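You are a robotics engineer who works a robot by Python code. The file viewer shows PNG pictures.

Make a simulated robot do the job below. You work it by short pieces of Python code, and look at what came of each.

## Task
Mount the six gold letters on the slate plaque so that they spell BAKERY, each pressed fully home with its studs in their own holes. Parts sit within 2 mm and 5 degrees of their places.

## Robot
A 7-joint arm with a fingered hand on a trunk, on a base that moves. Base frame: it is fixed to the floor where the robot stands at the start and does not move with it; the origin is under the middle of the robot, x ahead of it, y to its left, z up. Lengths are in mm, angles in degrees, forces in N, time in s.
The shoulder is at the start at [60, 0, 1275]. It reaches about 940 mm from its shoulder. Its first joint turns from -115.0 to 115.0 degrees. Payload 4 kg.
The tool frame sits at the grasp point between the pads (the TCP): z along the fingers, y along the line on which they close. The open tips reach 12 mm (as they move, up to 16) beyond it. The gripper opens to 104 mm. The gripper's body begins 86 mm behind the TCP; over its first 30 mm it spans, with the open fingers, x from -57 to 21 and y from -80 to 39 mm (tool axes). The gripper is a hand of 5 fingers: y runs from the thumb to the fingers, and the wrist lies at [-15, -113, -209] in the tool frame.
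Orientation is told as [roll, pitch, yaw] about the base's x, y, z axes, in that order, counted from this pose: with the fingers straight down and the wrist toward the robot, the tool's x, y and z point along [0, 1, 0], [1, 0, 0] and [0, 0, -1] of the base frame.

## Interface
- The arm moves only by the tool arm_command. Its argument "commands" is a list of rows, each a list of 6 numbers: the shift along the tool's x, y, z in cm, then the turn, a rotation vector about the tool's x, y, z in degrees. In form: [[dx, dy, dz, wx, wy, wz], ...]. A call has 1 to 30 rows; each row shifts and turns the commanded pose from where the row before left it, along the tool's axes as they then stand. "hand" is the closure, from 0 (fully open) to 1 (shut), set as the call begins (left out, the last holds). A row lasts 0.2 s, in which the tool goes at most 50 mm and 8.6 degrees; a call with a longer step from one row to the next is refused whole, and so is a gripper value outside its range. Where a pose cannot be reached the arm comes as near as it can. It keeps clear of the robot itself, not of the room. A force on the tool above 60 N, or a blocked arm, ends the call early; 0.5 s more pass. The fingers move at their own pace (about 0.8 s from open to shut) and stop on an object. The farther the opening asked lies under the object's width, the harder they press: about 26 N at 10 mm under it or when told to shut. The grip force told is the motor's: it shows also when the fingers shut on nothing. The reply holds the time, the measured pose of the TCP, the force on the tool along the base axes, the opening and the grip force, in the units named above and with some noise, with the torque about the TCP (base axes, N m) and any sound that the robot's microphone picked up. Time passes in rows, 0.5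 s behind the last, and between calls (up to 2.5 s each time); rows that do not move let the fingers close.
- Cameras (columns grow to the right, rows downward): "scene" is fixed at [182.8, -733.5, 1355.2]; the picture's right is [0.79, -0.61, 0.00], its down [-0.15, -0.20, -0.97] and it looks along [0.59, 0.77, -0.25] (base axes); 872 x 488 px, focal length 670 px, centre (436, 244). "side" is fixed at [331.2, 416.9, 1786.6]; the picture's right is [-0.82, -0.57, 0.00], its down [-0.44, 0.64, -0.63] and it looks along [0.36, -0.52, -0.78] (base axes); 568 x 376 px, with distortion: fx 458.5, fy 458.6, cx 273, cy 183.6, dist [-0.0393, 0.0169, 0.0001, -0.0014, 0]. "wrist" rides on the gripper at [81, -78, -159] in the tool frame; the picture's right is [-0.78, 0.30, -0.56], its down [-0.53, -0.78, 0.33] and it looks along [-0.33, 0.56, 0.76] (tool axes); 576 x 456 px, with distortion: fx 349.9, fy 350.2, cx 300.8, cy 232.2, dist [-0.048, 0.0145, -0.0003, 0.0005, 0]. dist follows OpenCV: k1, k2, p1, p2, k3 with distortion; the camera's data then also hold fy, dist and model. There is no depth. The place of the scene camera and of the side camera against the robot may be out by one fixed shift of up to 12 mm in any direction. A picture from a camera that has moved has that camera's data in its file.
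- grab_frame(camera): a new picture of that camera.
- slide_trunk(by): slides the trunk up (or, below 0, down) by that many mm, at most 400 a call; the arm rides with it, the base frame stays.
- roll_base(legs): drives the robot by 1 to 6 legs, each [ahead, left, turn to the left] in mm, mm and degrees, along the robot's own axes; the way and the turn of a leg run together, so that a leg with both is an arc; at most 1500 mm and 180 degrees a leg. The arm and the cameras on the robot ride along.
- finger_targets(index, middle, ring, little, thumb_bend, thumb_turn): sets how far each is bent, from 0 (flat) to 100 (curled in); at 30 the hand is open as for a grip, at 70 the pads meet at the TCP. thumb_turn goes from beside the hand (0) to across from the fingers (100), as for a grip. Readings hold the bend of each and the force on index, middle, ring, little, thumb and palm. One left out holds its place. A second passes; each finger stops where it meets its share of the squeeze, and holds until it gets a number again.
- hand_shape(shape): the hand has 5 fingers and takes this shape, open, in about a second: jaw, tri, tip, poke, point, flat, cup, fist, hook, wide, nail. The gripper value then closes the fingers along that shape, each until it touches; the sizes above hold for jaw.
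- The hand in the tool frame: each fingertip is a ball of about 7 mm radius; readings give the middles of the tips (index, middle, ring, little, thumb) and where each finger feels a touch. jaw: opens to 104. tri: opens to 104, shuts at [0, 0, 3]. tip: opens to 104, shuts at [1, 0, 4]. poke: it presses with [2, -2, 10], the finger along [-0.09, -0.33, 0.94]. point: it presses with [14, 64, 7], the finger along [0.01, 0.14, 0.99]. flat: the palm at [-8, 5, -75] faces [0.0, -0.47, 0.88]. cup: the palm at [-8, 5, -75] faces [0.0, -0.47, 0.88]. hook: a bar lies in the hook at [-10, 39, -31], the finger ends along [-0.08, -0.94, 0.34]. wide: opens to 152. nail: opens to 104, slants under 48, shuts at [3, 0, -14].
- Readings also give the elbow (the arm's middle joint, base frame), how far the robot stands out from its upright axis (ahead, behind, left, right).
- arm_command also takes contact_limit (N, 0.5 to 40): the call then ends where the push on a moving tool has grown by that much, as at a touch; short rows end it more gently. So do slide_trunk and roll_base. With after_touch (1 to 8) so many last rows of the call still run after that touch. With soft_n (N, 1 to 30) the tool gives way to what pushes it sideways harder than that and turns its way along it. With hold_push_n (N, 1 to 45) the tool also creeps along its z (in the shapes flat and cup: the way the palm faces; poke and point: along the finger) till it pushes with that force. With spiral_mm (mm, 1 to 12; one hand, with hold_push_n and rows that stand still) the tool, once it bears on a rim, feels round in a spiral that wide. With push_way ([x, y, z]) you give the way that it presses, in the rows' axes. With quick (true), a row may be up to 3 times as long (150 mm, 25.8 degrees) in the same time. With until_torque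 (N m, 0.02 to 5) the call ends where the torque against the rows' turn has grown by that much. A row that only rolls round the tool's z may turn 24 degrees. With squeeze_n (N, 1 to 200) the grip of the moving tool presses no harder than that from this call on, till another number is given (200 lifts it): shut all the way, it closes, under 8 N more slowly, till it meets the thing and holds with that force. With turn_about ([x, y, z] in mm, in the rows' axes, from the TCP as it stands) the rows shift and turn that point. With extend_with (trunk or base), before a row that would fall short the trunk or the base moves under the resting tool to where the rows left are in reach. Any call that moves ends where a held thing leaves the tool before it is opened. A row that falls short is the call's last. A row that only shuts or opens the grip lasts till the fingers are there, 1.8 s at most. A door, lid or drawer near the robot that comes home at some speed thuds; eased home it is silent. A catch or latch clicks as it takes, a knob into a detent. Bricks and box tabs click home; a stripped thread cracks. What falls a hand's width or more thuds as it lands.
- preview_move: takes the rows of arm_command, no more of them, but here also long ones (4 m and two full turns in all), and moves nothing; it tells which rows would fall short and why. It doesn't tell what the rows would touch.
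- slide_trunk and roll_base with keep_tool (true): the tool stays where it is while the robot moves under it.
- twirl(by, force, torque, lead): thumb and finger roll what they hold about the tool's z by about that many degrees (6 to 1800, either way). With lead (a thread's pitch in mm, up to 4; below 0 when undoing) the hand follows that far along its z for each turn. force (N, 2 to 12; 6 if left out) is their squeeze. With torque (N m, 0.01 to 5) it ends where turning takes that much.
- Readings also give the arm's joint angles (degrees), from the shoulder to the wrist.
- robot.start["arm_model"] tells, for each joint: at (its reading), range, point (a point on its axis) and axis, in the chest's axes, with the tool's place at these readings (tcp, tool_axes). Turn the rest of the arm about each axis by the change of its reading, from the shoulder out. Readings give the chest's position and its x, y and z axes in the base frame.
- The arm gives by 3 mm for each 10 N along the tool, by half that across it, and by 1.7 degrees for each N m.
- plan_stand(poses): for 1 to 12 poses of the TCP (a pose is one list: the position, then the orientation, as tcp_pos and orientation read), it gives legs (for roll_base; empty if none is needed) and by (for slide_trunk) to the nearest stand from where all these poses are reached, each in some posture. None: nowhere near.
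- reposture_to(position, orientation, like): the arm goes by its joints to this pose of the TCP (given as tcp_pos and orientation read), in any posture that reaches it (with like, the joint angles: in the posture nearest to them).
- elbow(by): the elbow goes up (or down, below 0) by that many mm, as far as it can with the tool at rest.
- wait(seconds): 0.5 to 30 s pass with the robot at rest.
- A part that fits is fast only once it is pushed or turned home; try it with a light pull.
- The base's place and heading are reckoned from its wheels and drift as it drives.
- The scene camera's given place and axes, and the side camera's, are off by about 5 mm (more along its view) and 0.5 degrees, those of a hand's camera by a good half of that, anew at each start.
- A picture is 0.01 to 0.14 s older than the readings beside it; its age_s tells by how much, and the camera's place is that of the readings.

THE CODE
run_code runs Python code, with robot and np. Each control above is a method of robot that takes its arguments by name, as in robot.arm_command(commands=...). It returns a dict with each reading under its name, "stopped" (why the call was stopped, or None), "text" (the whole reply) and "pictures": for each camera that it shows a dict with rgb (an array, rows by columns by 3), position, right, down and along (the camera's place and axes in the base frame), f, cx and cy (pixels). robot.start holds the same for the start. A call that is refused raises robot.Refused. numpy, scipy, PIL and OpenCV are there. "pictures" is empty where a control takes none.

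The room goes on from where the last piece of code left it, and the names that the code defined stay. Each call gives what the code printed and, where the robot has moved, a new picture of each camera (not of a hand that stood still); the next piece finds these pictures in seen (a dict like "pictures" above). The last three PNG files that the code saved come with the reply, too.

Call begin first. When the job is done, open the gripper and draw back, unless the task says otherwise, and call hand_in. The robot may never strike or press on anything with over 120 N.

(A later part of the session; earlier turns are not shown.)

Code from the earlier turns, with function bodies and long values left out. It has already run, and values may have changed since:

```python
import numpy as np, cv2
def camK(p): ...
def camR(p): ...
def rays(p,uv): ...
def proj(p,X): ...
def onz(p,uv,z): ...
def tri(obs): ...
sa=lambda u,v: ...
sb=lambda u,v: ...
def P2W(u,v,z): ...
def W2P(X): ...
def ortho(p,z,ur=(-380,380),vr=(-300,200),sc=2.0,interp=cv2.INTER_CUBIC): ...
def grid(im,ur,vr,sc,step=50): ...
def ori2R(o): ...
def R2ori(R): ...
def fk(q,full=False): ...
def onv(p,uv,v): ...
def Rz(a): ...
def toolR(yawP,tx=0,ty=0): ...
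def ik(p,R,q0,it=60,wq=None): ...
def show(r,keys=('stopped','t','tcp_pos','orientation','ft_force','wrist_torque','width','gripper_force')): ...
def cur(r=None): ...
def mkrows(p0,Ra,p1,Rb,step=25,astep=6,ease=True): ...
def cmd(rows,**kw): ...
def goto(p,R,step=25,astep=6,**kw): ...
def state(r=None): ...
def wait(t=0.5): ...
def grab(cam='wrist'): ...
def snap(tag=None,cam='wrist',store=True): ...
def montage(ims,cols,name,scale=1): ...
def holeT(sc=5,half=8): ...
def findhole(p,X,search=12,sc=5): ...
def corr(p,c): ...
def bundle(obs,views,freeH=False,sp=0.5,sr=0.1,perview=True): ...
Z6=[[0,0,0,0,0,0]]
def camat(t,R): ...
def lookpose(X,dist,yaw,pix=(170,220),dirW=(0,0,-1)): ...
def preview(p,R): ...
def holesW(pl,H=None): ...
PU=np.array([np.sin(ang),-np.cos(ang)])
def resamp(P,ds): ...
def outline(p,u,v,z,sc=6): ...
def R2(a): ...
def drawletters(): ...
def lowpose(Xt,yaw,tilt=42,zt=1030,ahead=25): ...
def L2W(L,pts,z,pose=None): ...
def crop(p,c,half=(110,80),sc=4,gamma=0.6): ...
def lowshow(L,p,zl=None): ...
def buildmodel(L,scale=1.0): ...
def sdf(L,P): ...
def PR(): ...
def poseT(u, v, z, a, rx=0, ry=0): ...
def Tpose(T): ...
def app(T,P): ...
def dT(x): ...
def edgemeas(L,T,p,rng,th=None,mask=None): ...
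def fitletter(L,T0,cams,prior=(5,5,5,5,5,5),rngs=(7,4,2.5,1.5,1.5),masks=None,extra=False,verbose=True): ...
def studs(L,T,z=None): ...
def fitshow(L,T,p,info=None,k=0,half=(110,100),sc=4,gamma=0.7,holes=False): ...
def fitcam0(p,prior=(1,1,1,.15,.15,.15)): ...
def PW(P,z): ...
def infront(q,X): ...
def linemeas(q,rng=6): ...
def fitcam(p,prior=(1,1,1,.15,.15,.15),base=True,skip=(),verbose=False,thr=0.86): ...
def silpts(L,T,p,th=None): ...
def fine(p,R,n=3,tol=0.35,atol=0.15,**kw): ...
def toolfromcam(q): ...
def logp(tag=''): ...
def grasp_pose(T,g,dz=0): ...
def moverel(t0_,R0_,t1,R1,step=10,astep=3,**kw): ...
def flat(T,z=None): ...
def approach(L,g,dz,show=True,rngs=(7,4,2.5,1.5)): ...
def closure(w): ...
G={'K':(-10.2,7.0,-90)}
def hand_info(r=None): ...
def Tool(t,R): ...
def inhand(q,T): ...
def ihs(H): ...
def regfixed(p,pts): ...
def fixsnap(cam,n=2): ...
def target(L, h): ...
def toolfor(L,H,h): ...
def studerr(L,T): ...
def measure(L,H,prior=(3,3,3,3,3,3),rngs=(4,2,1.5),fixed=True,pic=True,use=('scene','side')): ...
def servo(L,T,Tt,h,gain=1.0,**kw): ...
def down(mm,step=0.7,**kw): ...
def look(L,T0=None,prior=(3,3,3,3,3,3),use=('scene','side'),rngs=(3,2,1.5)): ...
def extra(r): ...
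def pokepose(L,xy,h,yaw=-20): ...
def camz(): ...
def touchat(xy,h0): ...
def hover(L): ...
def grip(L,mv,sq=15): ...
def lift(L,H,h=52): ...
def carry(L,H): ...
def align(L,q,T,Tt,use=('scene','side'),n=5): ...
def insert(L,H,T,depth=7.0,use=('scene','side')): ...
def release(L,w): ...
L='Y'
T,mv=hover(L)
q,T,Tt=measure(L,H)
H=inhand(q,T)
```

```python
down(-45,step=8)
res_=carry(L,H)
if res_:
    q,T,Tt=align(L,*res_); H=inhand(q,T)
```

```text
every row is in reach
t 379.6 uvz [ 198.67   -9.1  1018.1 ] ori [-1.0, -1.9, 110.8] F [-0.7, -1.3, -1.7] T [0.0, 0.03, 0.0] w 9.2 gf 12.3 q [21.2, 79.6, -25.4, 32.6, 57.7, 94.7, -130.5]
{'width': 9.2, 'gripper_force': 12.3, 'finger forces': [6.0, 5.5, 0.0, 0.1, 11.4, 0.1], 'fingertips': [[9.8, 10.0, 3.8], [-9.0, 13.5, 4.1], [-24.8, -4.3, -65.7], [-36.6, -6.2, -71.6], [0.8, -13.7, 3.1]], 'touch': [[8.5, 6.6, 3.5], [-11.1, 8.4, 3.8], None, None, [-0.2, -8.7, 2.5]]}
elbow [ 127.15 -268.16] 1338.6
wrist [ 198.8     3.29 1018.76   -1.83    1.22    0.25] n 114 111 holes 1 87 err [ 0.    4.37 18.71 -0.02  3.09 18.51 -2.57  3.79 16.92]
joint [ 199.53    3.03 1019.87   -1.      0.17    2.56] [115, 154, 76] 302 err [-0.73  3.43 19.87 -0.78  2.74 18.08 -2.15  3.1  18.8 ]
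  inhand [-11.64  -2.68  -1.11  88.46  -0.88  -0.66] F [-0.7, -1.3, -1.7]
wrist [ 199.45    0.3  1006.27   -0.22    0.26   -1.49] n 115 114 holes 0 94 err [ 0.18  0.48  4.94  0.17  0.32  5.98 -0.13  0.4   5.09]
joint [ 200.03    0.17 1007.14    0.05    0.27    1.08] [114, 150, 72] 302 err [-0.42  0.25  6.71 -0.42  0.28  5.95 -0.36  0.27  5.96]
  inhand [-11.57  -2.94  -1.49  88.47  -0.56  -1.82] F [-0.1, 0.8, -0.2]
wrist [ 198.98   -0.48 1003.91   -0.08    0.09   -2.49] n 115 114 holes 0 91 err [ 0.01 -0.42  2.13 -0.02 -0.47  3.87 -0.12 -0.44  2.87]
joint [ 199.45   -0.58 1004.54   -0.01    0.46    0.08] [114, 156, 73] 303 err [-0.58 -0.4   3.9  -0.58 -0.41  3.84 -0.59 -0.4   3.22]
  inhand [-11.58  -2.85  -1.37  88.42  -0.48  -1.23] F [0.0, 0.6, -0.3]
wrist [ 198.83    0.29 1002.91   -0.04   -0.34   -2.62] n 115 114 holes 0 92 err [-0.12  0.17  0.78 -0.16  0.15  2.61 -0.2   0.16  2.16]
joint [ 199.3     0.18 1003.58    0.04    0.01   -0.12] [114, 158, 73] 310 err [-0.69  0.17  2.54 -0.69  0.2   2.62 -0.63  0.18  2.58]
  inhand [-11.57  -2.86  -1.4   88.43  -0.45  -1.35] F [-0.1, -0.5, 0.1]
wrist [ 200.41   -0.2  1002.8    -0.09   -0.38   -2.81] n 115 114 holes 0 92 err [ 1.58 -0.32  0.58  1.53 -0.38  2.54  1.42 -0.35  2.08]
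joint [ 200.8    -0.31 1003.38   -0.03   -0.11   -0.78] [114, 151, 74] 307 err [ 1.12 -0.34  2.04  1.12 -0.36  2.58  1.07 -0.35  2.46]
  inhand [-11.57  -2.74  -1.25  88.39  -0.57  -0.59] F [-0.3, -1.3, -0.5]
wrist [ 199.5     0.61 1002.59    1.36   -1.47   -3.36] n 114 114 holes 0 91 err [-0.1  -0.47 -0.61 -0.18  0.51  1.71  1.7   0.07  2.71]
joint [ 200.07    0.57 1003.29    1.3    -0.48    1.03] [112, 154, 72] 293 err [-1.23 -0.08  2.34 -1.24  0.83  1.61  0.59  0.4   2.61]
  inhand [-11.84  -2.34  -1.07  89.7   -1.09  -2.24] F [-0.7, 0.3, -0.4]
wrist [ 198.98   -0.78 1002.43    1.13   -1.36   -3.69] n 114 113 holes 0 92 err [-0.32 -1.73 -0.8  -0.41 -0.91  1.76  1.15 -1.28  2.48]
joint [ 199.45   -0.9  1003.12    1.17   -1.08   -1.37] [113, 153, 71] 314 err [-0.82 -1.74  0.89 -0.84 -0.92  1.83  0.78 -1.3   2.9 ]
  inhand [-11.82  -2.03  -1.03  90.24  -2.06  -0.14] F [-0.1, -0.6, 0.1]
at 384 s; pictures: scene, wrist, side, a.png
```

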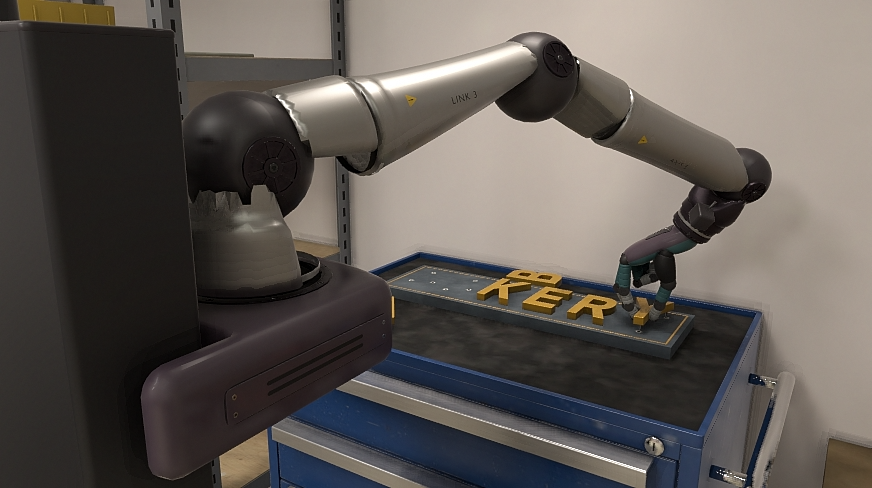

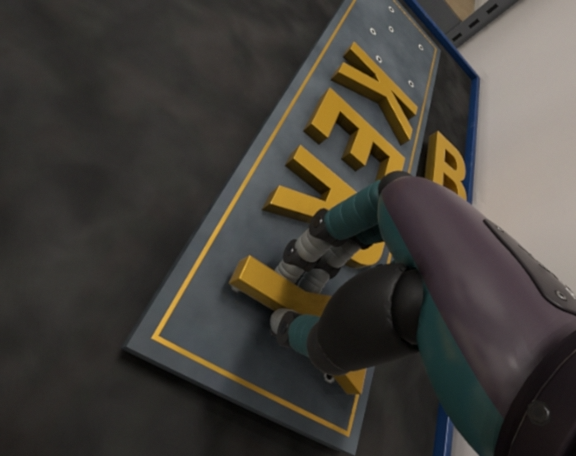

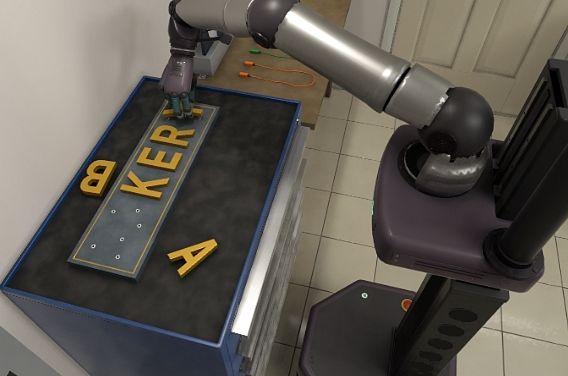

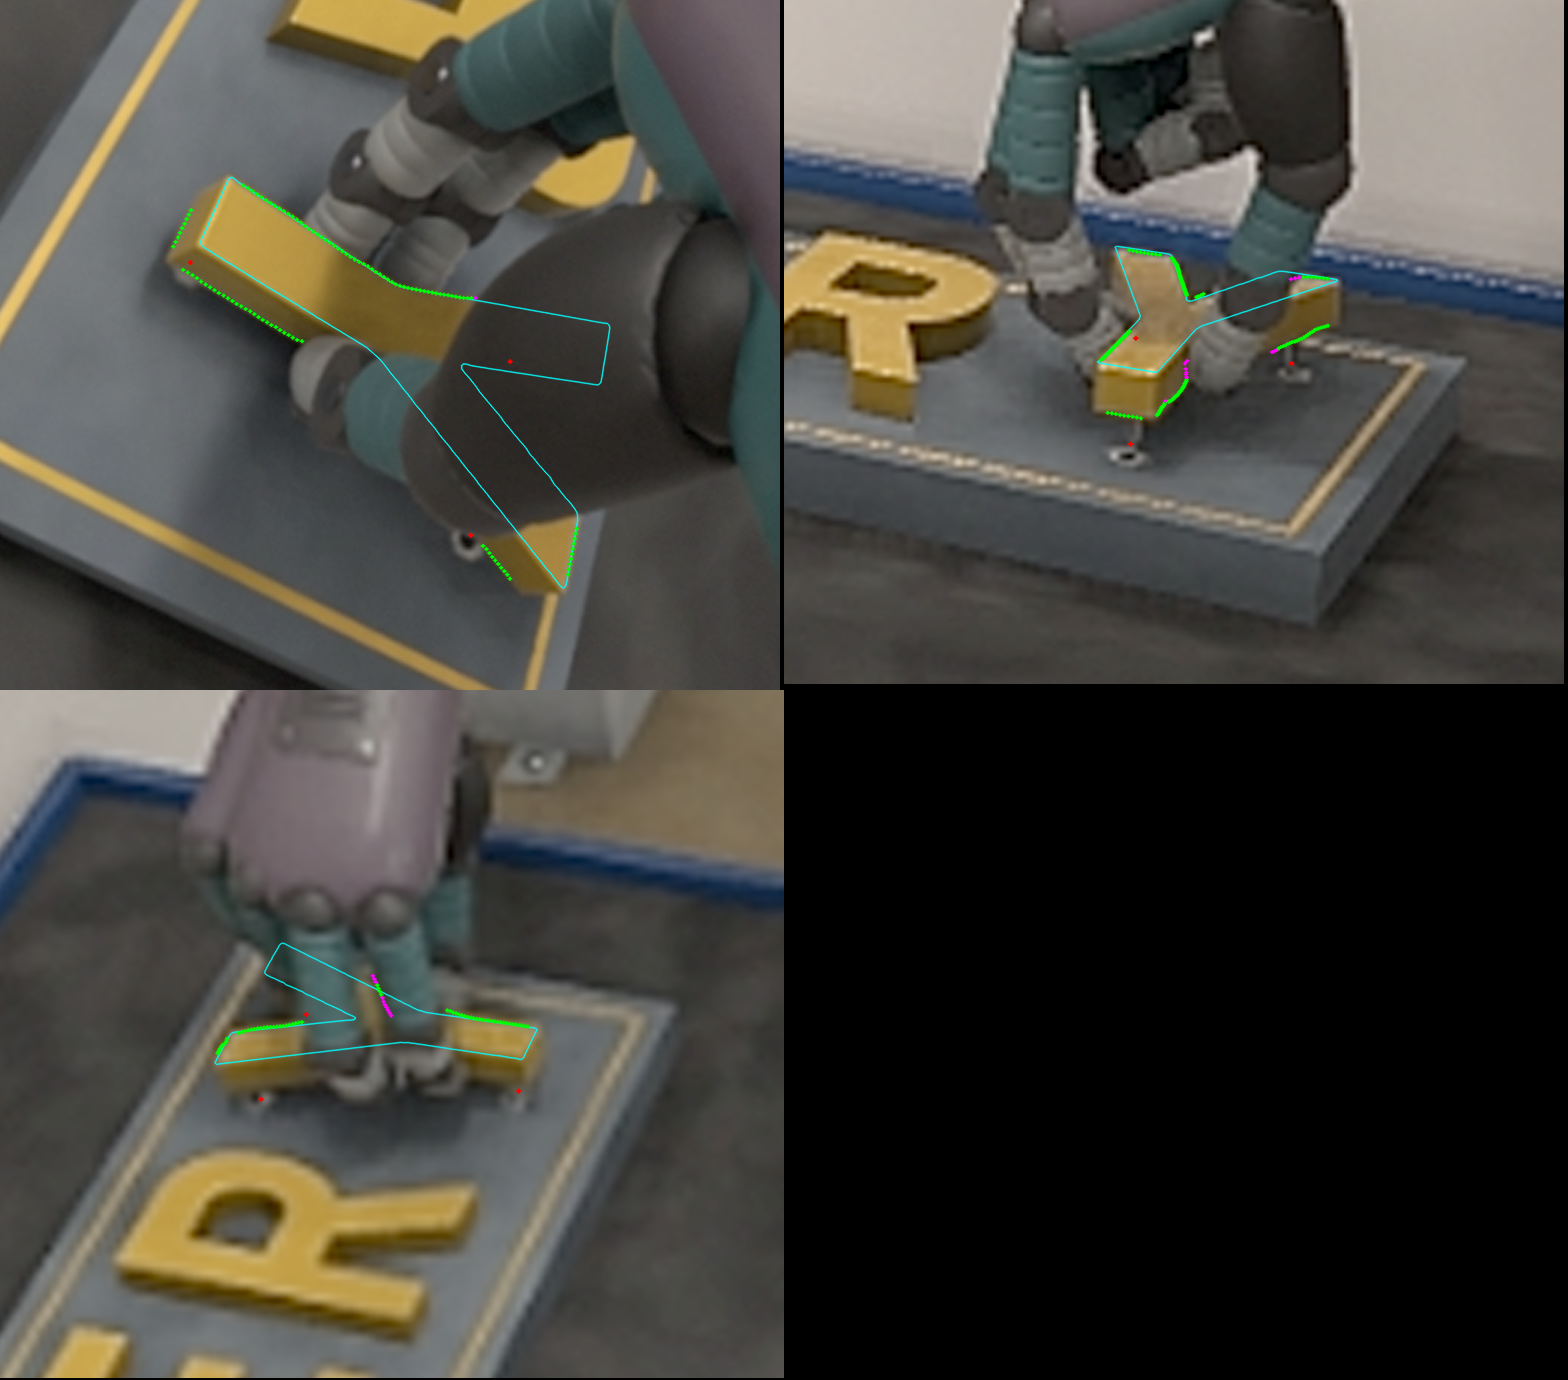

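```python
for i in range(6):
    servo(L,T,Tt,3.3,gain=0.6 if i==0 else 0.45); q,T,Tt=measure(L,H); H=inhand(q,T)
    e=studerr(L,T)
    if np.abs(e[:,:2]).max()<0.5: break
hand_info()
```

```text
wrist [ 200.05    0.27 1002.5    -0.94   -0.66   -3.34] n 114 114 holes 0 93 err [ 2.03  0.33 -0.05  1.96 -0.31  2.29  0.66  0.02  1.97]
joint [ 200.56   -0.03 1003.42   -0.77   -0.7    -1.8 ] [114, 157, 73] 311 err [ 1.81 -0.04  1.33  1.78 -0.57  2.59  0.71 -0.29  2.9 ]
  inhand [-11.79  -2.05  -0.97  89.    -2.22   1.23] F [-0.2, 0.0, -0.2]
wrist [ 200.21    0.16 1003.93   -0.92   -0.4    -2.63] n 114 114 holes 0 93 err [ 1.89  0.32  1.78  1.84 -0.32  3.62  0.56  0.02  3.2 ]
joint [ 200.46    0.25 1004.14   -0.92    0.01   -0.61] [113, 153, 72] 294 err [ 1.34  0.57  2.94  1.33 -0.07  3.37  0.05  0.26  3.13]
  inhand [-12.08  -1.93  -0.5   88.83  -1.82   0.45] F [-0.4, -0.3, -0.5]
wrist [ 199.41    1.01 1003.38   -0.46   -0.7    -2.48] n 114 114 holes 0 92 err [0.71 0.89 1.06 0.67 0.58 2.8  0.03 0.75 2.87]
joint [ 199.99    0.78 1004.24   -0.42   -0.34   -0.11] [113, 153, 72] 305 err [ 0.33  0.79  2.96  0.32  0.5   3.04 -0.26  0.65  3.48]
  inhand [-11.87  -2.17  -1.02  88.88  -1.92   0.31] F [0.1, -0.5, -0.7]
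wrist [ 199.34    0.87 1003.44   -0.35   -0.49   -1.98] n 114 114 holes 0 91 err [ 0.36  0.8   1.43  0.34  0.56  2.81 -0.15  0.69  2.79]
joint [ 199.89    0.67 1004.25   -0.27   -0.19    0.34] [113, 154, 73] 292 err [-0.05  0.69  3.24 -0.05  0.5   3.   -0.43  0.6   3.38]
  inhand [-11.86  -2.18  -1.06  88.96  -2.     0.11] F [-0.4, -0.4, -0.8]
wrist [ 198.99    0.33 1004.19    0.18   -0.32   -2.22] n 114 114 holes 0 94 err [-0.26  0.14  2.2  -0.29  0.27  3.75 -0.03  0.21  3.43]
joint [ 199.36    0.35 1004.57    0.15    0.23    0.3 ] [113, 155, 72] 293 err [-0.86  0.39  3.83 -0.86  0.49  3.62 -0.65  0.44  3.41]
  inhand [-11.97  -2.14  -0.86  88.9   -1.88  -0.08] F [-0.7, -0.1, 0.0]
wrist [ 198.88    0.21 1003.      0.14   -0.26   -2.65] n 114 114 holes 0 91 err [-0.18  0.06  0.91 -0.22  0.16  2.76 -0.01  0.11  2.21]
joint [ 199.35    0.08 1003.65    0.19    0.1    -0.37] [113, 156, 71] 303 err [-0.64  0.06  2.59 -0.65  0.19  2.84 -0.38  0.12  2.58]
  inhand [-11.91  -2.06  -0.83  88.92  -1.95   0.53] F [0.7, 0.2, -0.9]
{'width': 8.9, 'gripper_force': 12.4, 'finger forces': [6.3, 5.5, 0.1, 0.1, 11.5, 0.0], 'fingertips': [[9.4, 11.2, 3.9], [-9.0, 13.5, 4.1], [-24.8, -4.3, -65.7], [-36.6, -6.2, -71.6], [-0.4, -13.7, 3.2]], 'touch': [[8.7, 6.3, 3.3], [-11.0, 9.5, 4.0], None, None, [0.2, -8.7, 3.3]]}
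at 387 s; pictures: scene, wrist, side, a.png
```

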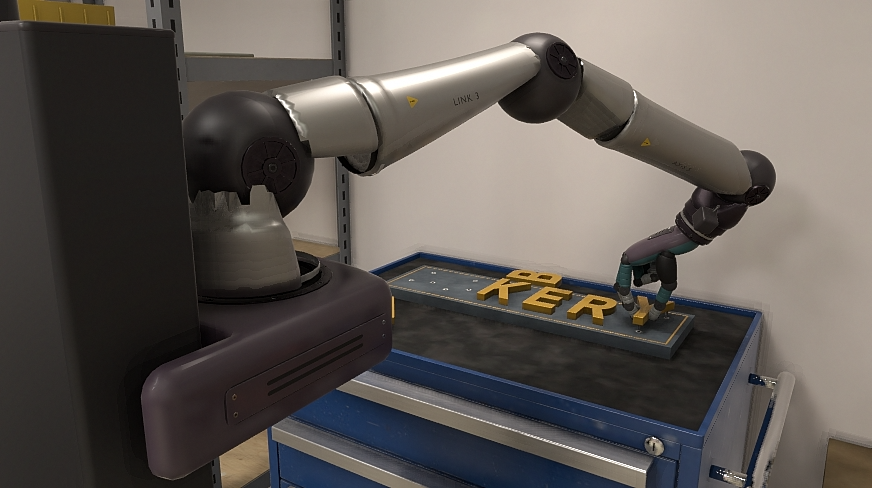

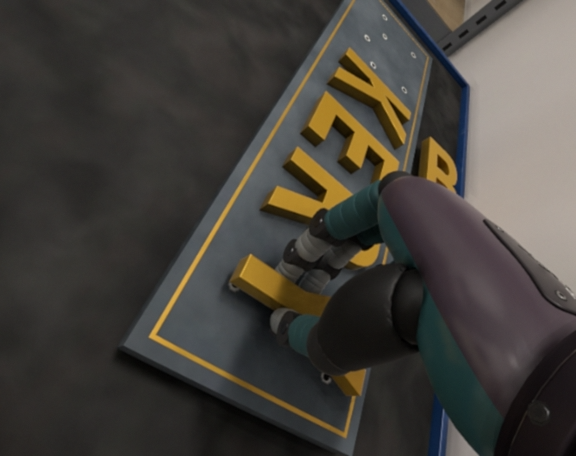

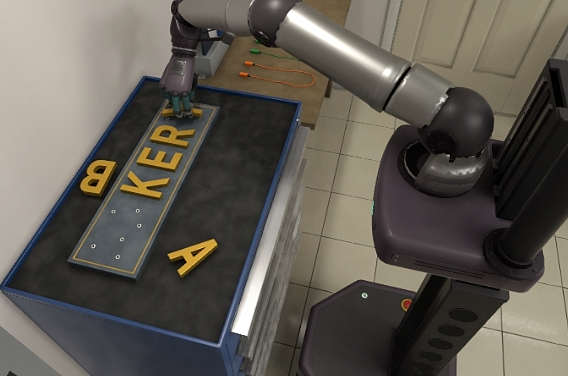

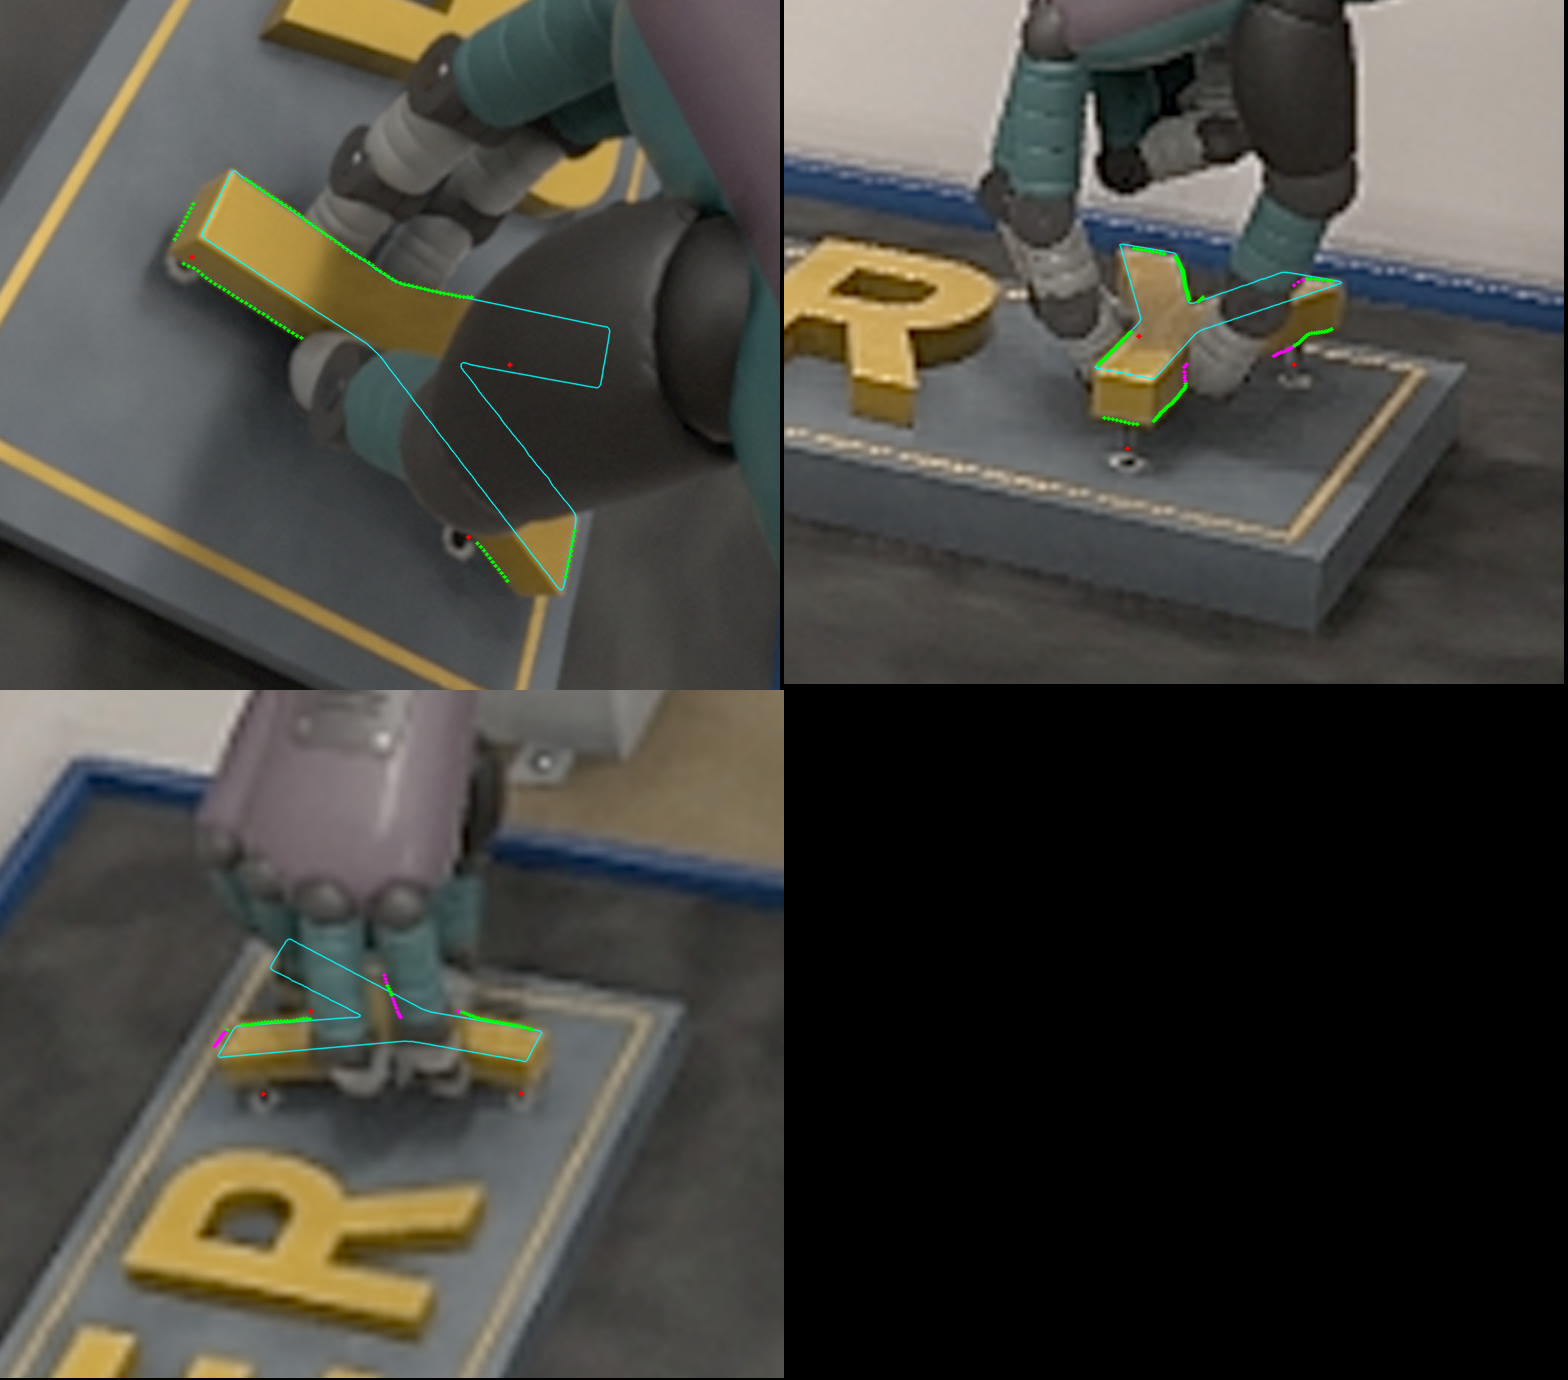

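```python
R=Tt[:3,:3]; d=R.T@(np.r_[PU*0.4,-1.6]); cmd([[*(float(x) for x in d/20),0,0,0]]*2+Z6,contact_limit=2)
q,T,Tt=measure(L,H); H=inhand(q,T)
if np.abs(studerr(L,T)[:,:2]).max()<0.9:
    r=down(studerr(L,T)[:,2].mean()+3.5,step=0.6,contact_limit=2); r2=wait(); print(r2['mean force'])
    q,T,Tt=measure(L,H); H=inhand(q,T)
```

```text
wrist [ 199.9    -1.19 1002.12   -0.7     1.28   -2.34] n 114 113 holes 0 92 err [ 1.29 -0.46  1.25  1.25 -0.97  2.87  0.32 -0.69  0.23]
joint [ 200.49   -1.4  1003.     -0.46    1.4     0.02] [115, 148, 71] 302 err [ 0.81 -0.72  3.    0.81 -1.04  2.98  0.16 -0.85  1.03]
  inhand [-11.61  -2.41  -1.38  88.27  -0.7    0.16] F [-0.6, 0.1, -0.4]
at 388 s; pictures: scene, wrist, side, a.png
```

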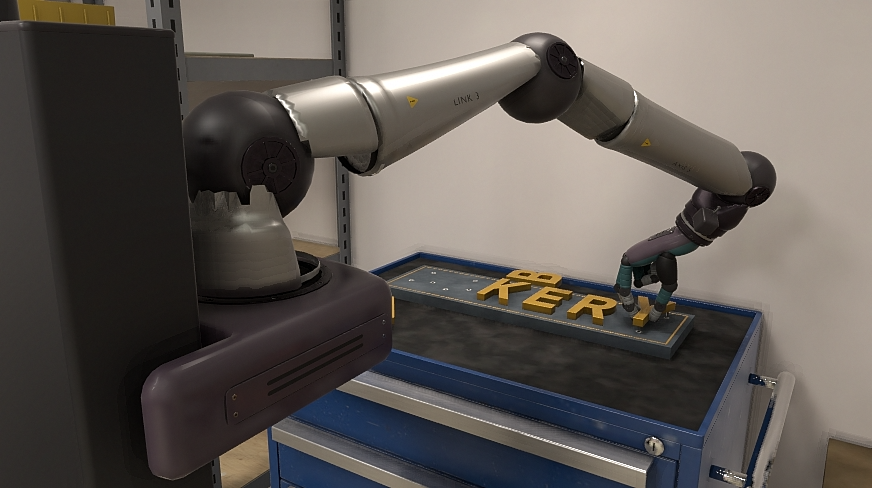

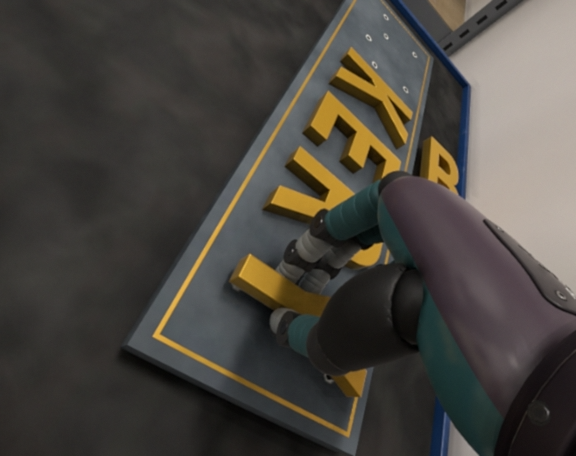

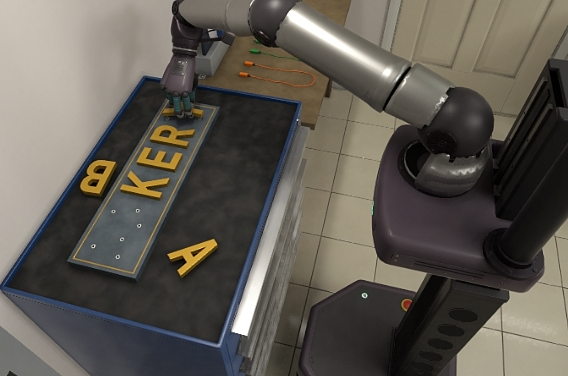

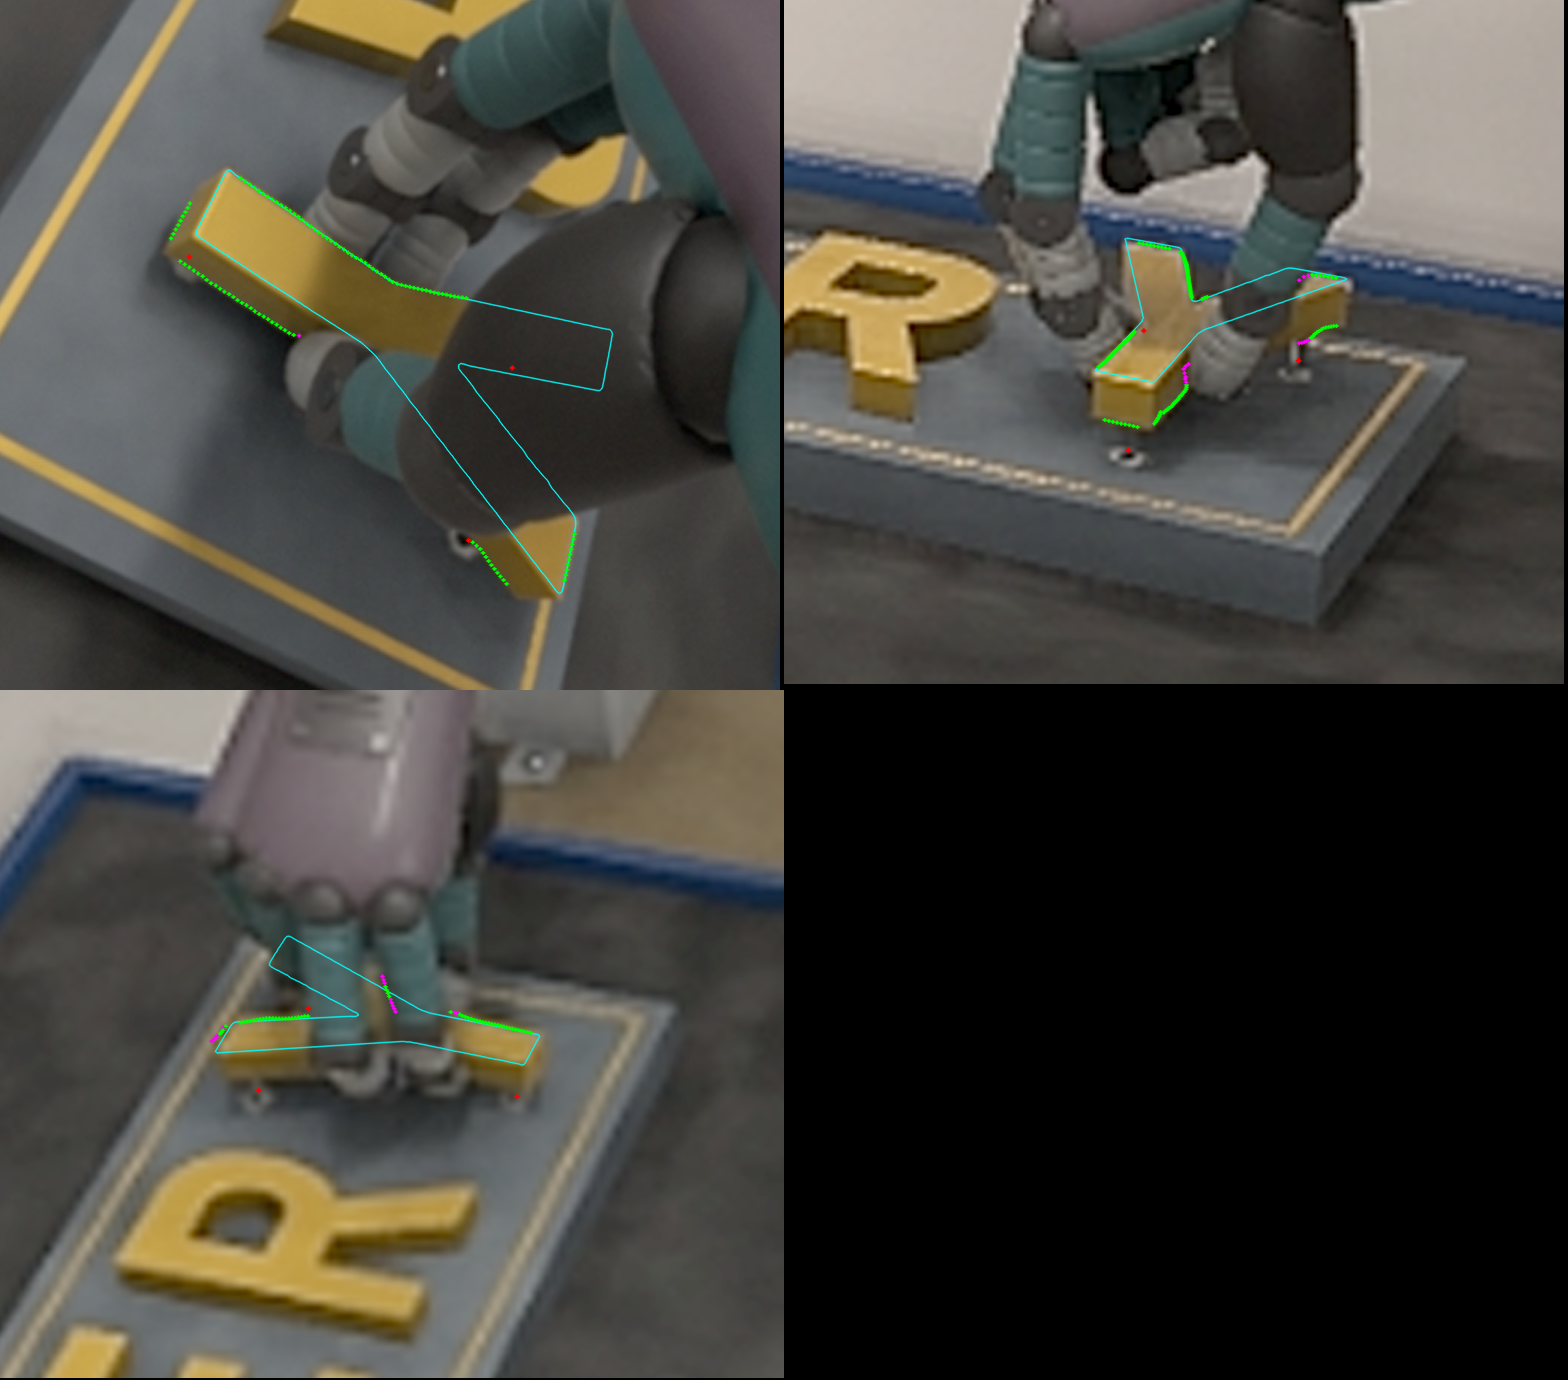

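```python
for i in range(8):
    servo(L,T,Tt,2.6,gain=0.45); q,T,Tt=measure(L,H); H=inhand(q,T)
    e=studerr(L,T)
    if np.abs(e[:,:2]).max()<0.6: break
if np.abs(e[:,:2]).max()<0.6:
    r=down(e[:,2].mean()+3.5,step=0.6,contact_limit=2); r2=wait(); print(r2['mean force'])
    q,T,Tt=measure(L,H); H=inhand(q,T)
hand_info()
```

```text
wrist [ 199.48   -0.55 1002.49   -0.61    0.47   -1.94] n 114 114 holes 0 88 err [ 0.66 -0.16  1.17  0.64 -0.59  2.51 -0.19 -0.37  1.16]
joint [ 199.91   -0.66 1003.06   -0.5     0.75    0.18] [114, 150, 71] 288 err [ 0.19 -0.2   2.65  0.19 -0.55  2.52 -0.51 -0.36  1.54]
  inhand [-11.65  -2.34  -1.26  88.23  -0.48   0.06] F [0.0, 0.0, -0.2]
[-0.04, 0.45, -0.06]
wrist [200.77  -0.44 998.18  -0.97   3.2   -0.75] n 113 112 holes 0 91 err [ 1.72  1.06 -0.78  1.71  0.37 -0.29  0.4   0.85 -5.02]
joint [200.67  -0.28 997.83  -0.07   1.7    0.39] [112, 148, 71] 291 err [ 0.57  0.38 -1.83  0.57  0.34 -2.11  0.46  0.39 -4.35]
  inhand [-11.45  -2.41  -2.03  88.66   0.46  -0.05] F [-0.4, 0.2, -1.4]
{'width': 9.6, 'gripper_force': 11.9, 'finger forces': [6.1, 5.9, 0.0, 0.0, 11.6, 0.1], 'fingertips': [[9.4, 11.2, 3.9], [-9.0, 13.5, 4.1], [-24.8, -4.3, -65.7], [-36.6, -6.2, -71.6], [-0.4, -13.7, 3.2]], 'touch': [[9.1, 6.1, 4.4], [-10.8, 8.2, 3.9], None, None, [0.5, -9.5, 2.6]]}
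at 391 s; pictures: scene, wrist, side, a.png
```

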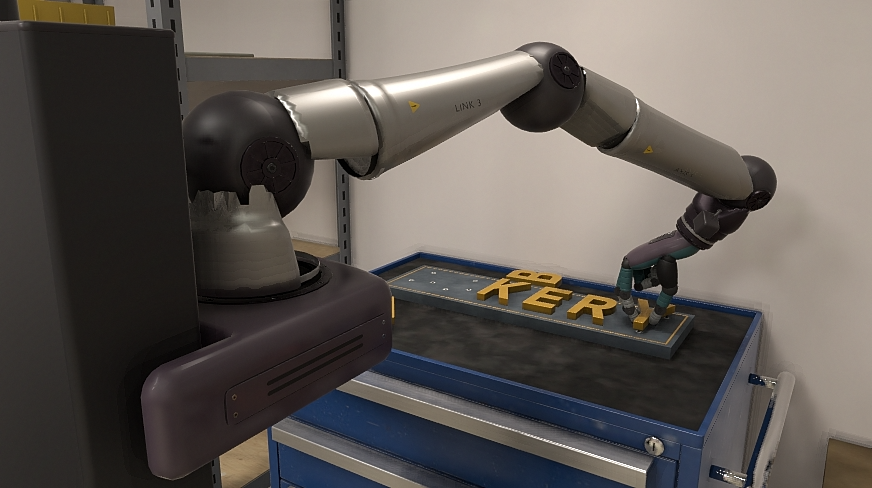

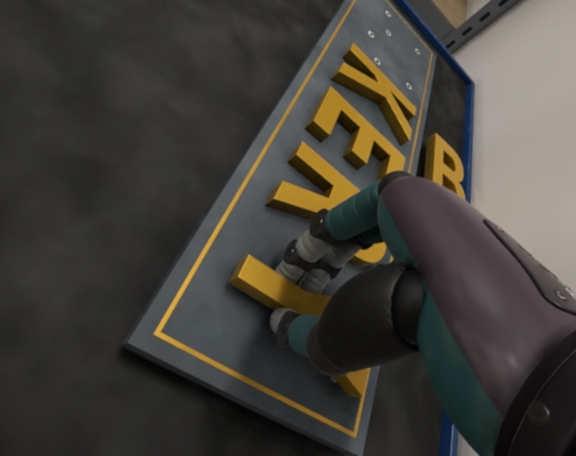

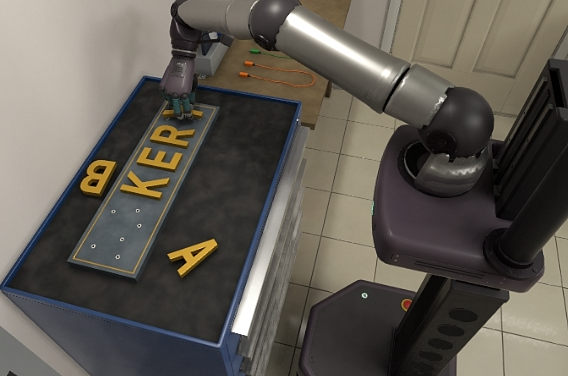

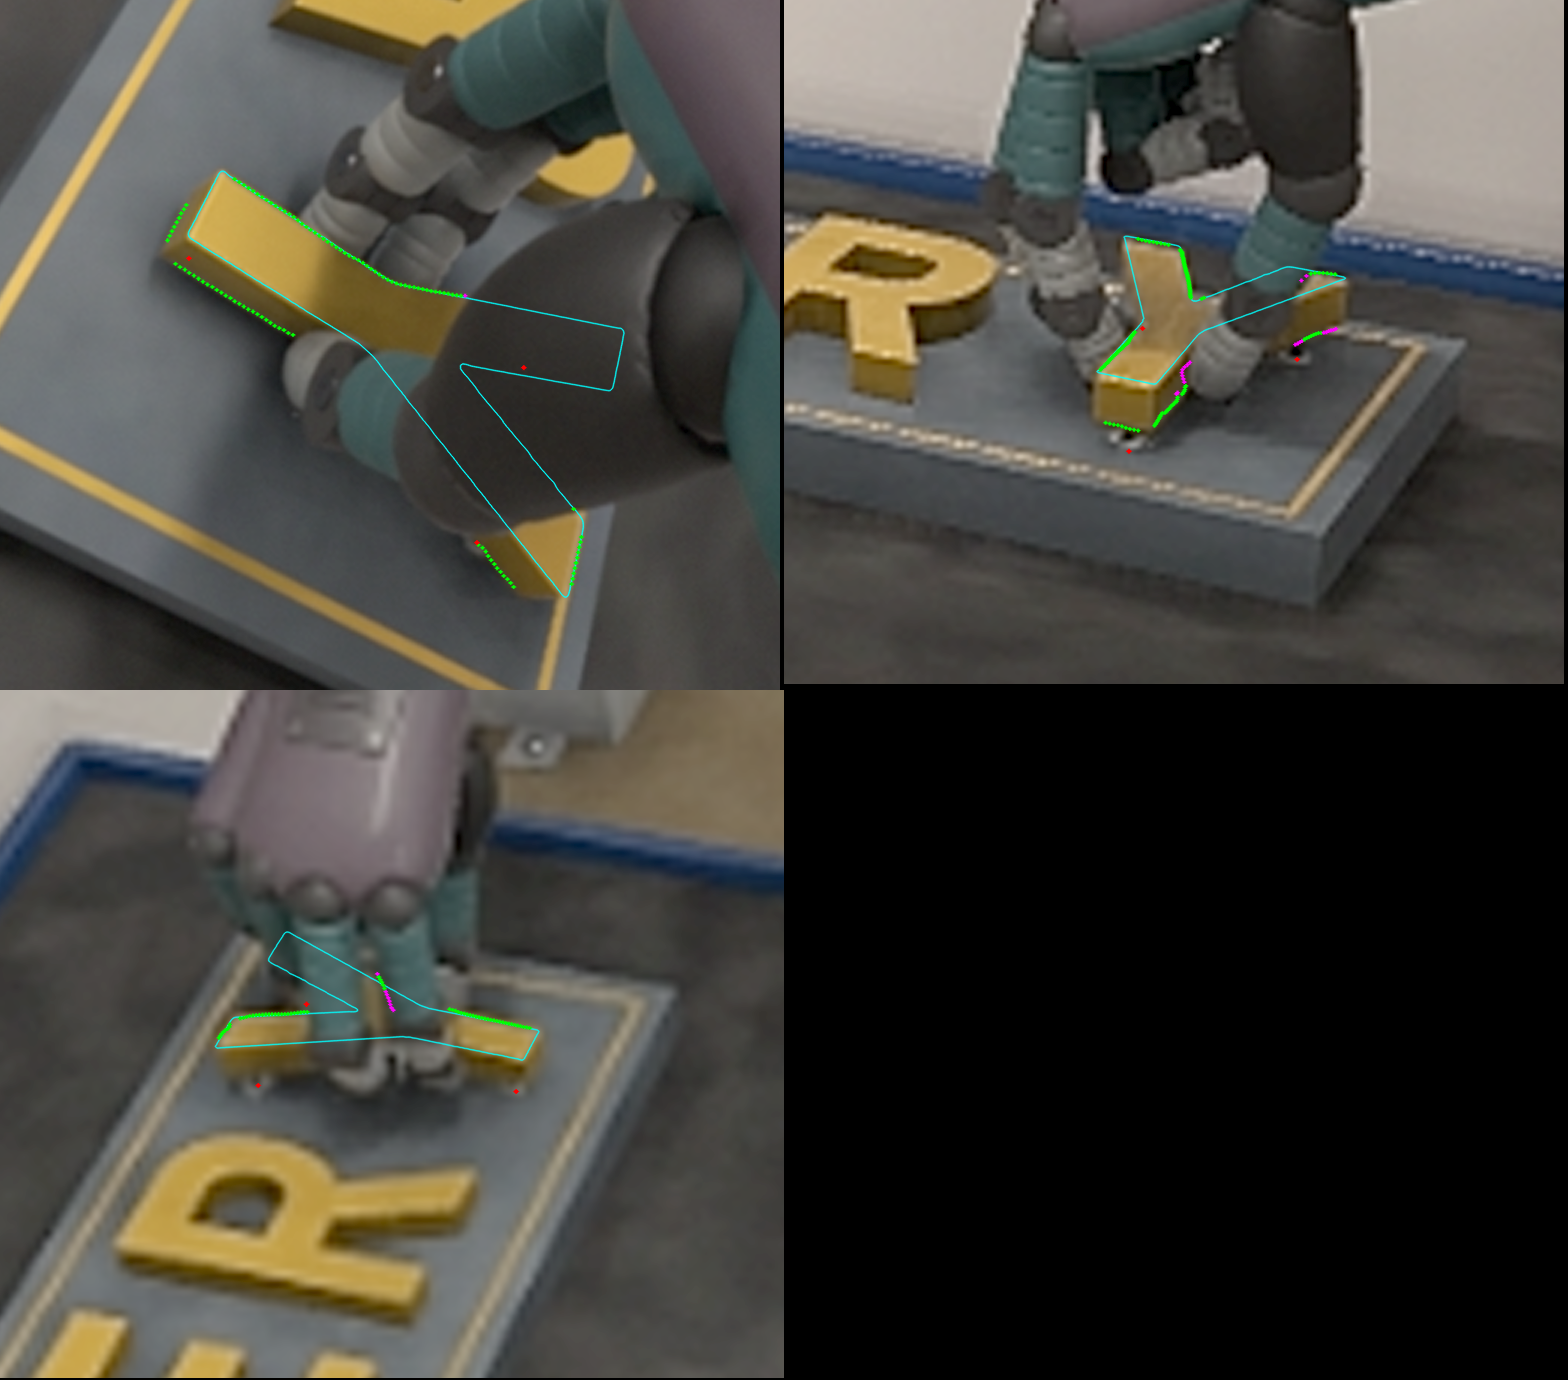

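```python
r=down(4,step=0.6,contact_limit=3); r2=wait(); print(r2['mean force']); q,T,Tt=measure(L,H); H=inhand(q,T); hand_info()
if studerr(L,T)[:,2].max()<-4: q,T=release(L,26)
```

```text
[-0.31, -0.11, 2.77]
wrist [199.49   0.07 993.68  -0.13   0.34  -0.49] n 112 112 holes 0 91 err [-0.23  0.25 -7.26 -0.24  0.16 -6.91 -0.42  0.21 -7.56]
joint [199.87  -0.04 994.19  -0.07   0.44   0.96] [110, 150, 70] 304 err [-0.45  0.15 -6.17 -0.45  0.1  -6.84 -0.56  0.13 -7.11]
  inhand [-11.62  -2.38  -1.61  88.65  -0.81  -0.72] F [0.3, -0.5, 3.6]
{'width': 9.6, 'gripper_force': 11.0, 'finger forces': [7.4, 5.5, 0.0, 0.0, 14.2, 0.0], 'fingertips': [[9.4, 11.2, 3.9], [-9.0, 13.5, 4.1], [-24.8, -4.3, -65.7], [-36.6, -6.2, -71.6], [-0.4, -13.7, 3.2]], 'touch': [[9.3, 6.7, 4.6], [-11.5, 8.3, 4.0], None, None, [-0.3, -9.9, 5.3]]}
{'width': 24.3, 'gripper_force': 0.1, 'finger forces': [0.0, 0.1, 0.0, 0.0, 4.0, 0.1], 'fingertips': [[7.0, 20.3, 4.5], [-9.1, 21.6, 3.7], [-25.7, -7.4, -56.0], [-36.1, -9.1, -61.3], [-0.1, -22.3, 3.0]], 'touch': [None, None, None, None, [4.1, -24.9, 11.6]]}
[]
t 398.3 uvz [ 198.52  -11.82 1023.6 ] ori [-1.2, -0.4, 111.6] F [-0.1, -0.2, 0.1] T [-0.01, 0.01, -0.01] w 24.3 gf 0.1 q [19.7, 78.0, -27.6, 35.7, 58.1, 93.8, -132.4]
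Y wrist [198.11   0.83 987.88  -0.74   2.34  -0.  ] n 160 153 holes 0 91 err [ -1.37   1.95 -11.46  -1.38   1.43 -11.48  -2.41   1.76 -14.74]
Y joint [199.26   0.15 990.46   0.44  -0.49   0.94] [152, 217, 80] 420 err [ -1.4   -0.19 -10.55  -1.41   0.11 -11.21  -0.79  -0.03 -10.2 ]
at 398 s; pictures: scene, wrist, side, a.png
```

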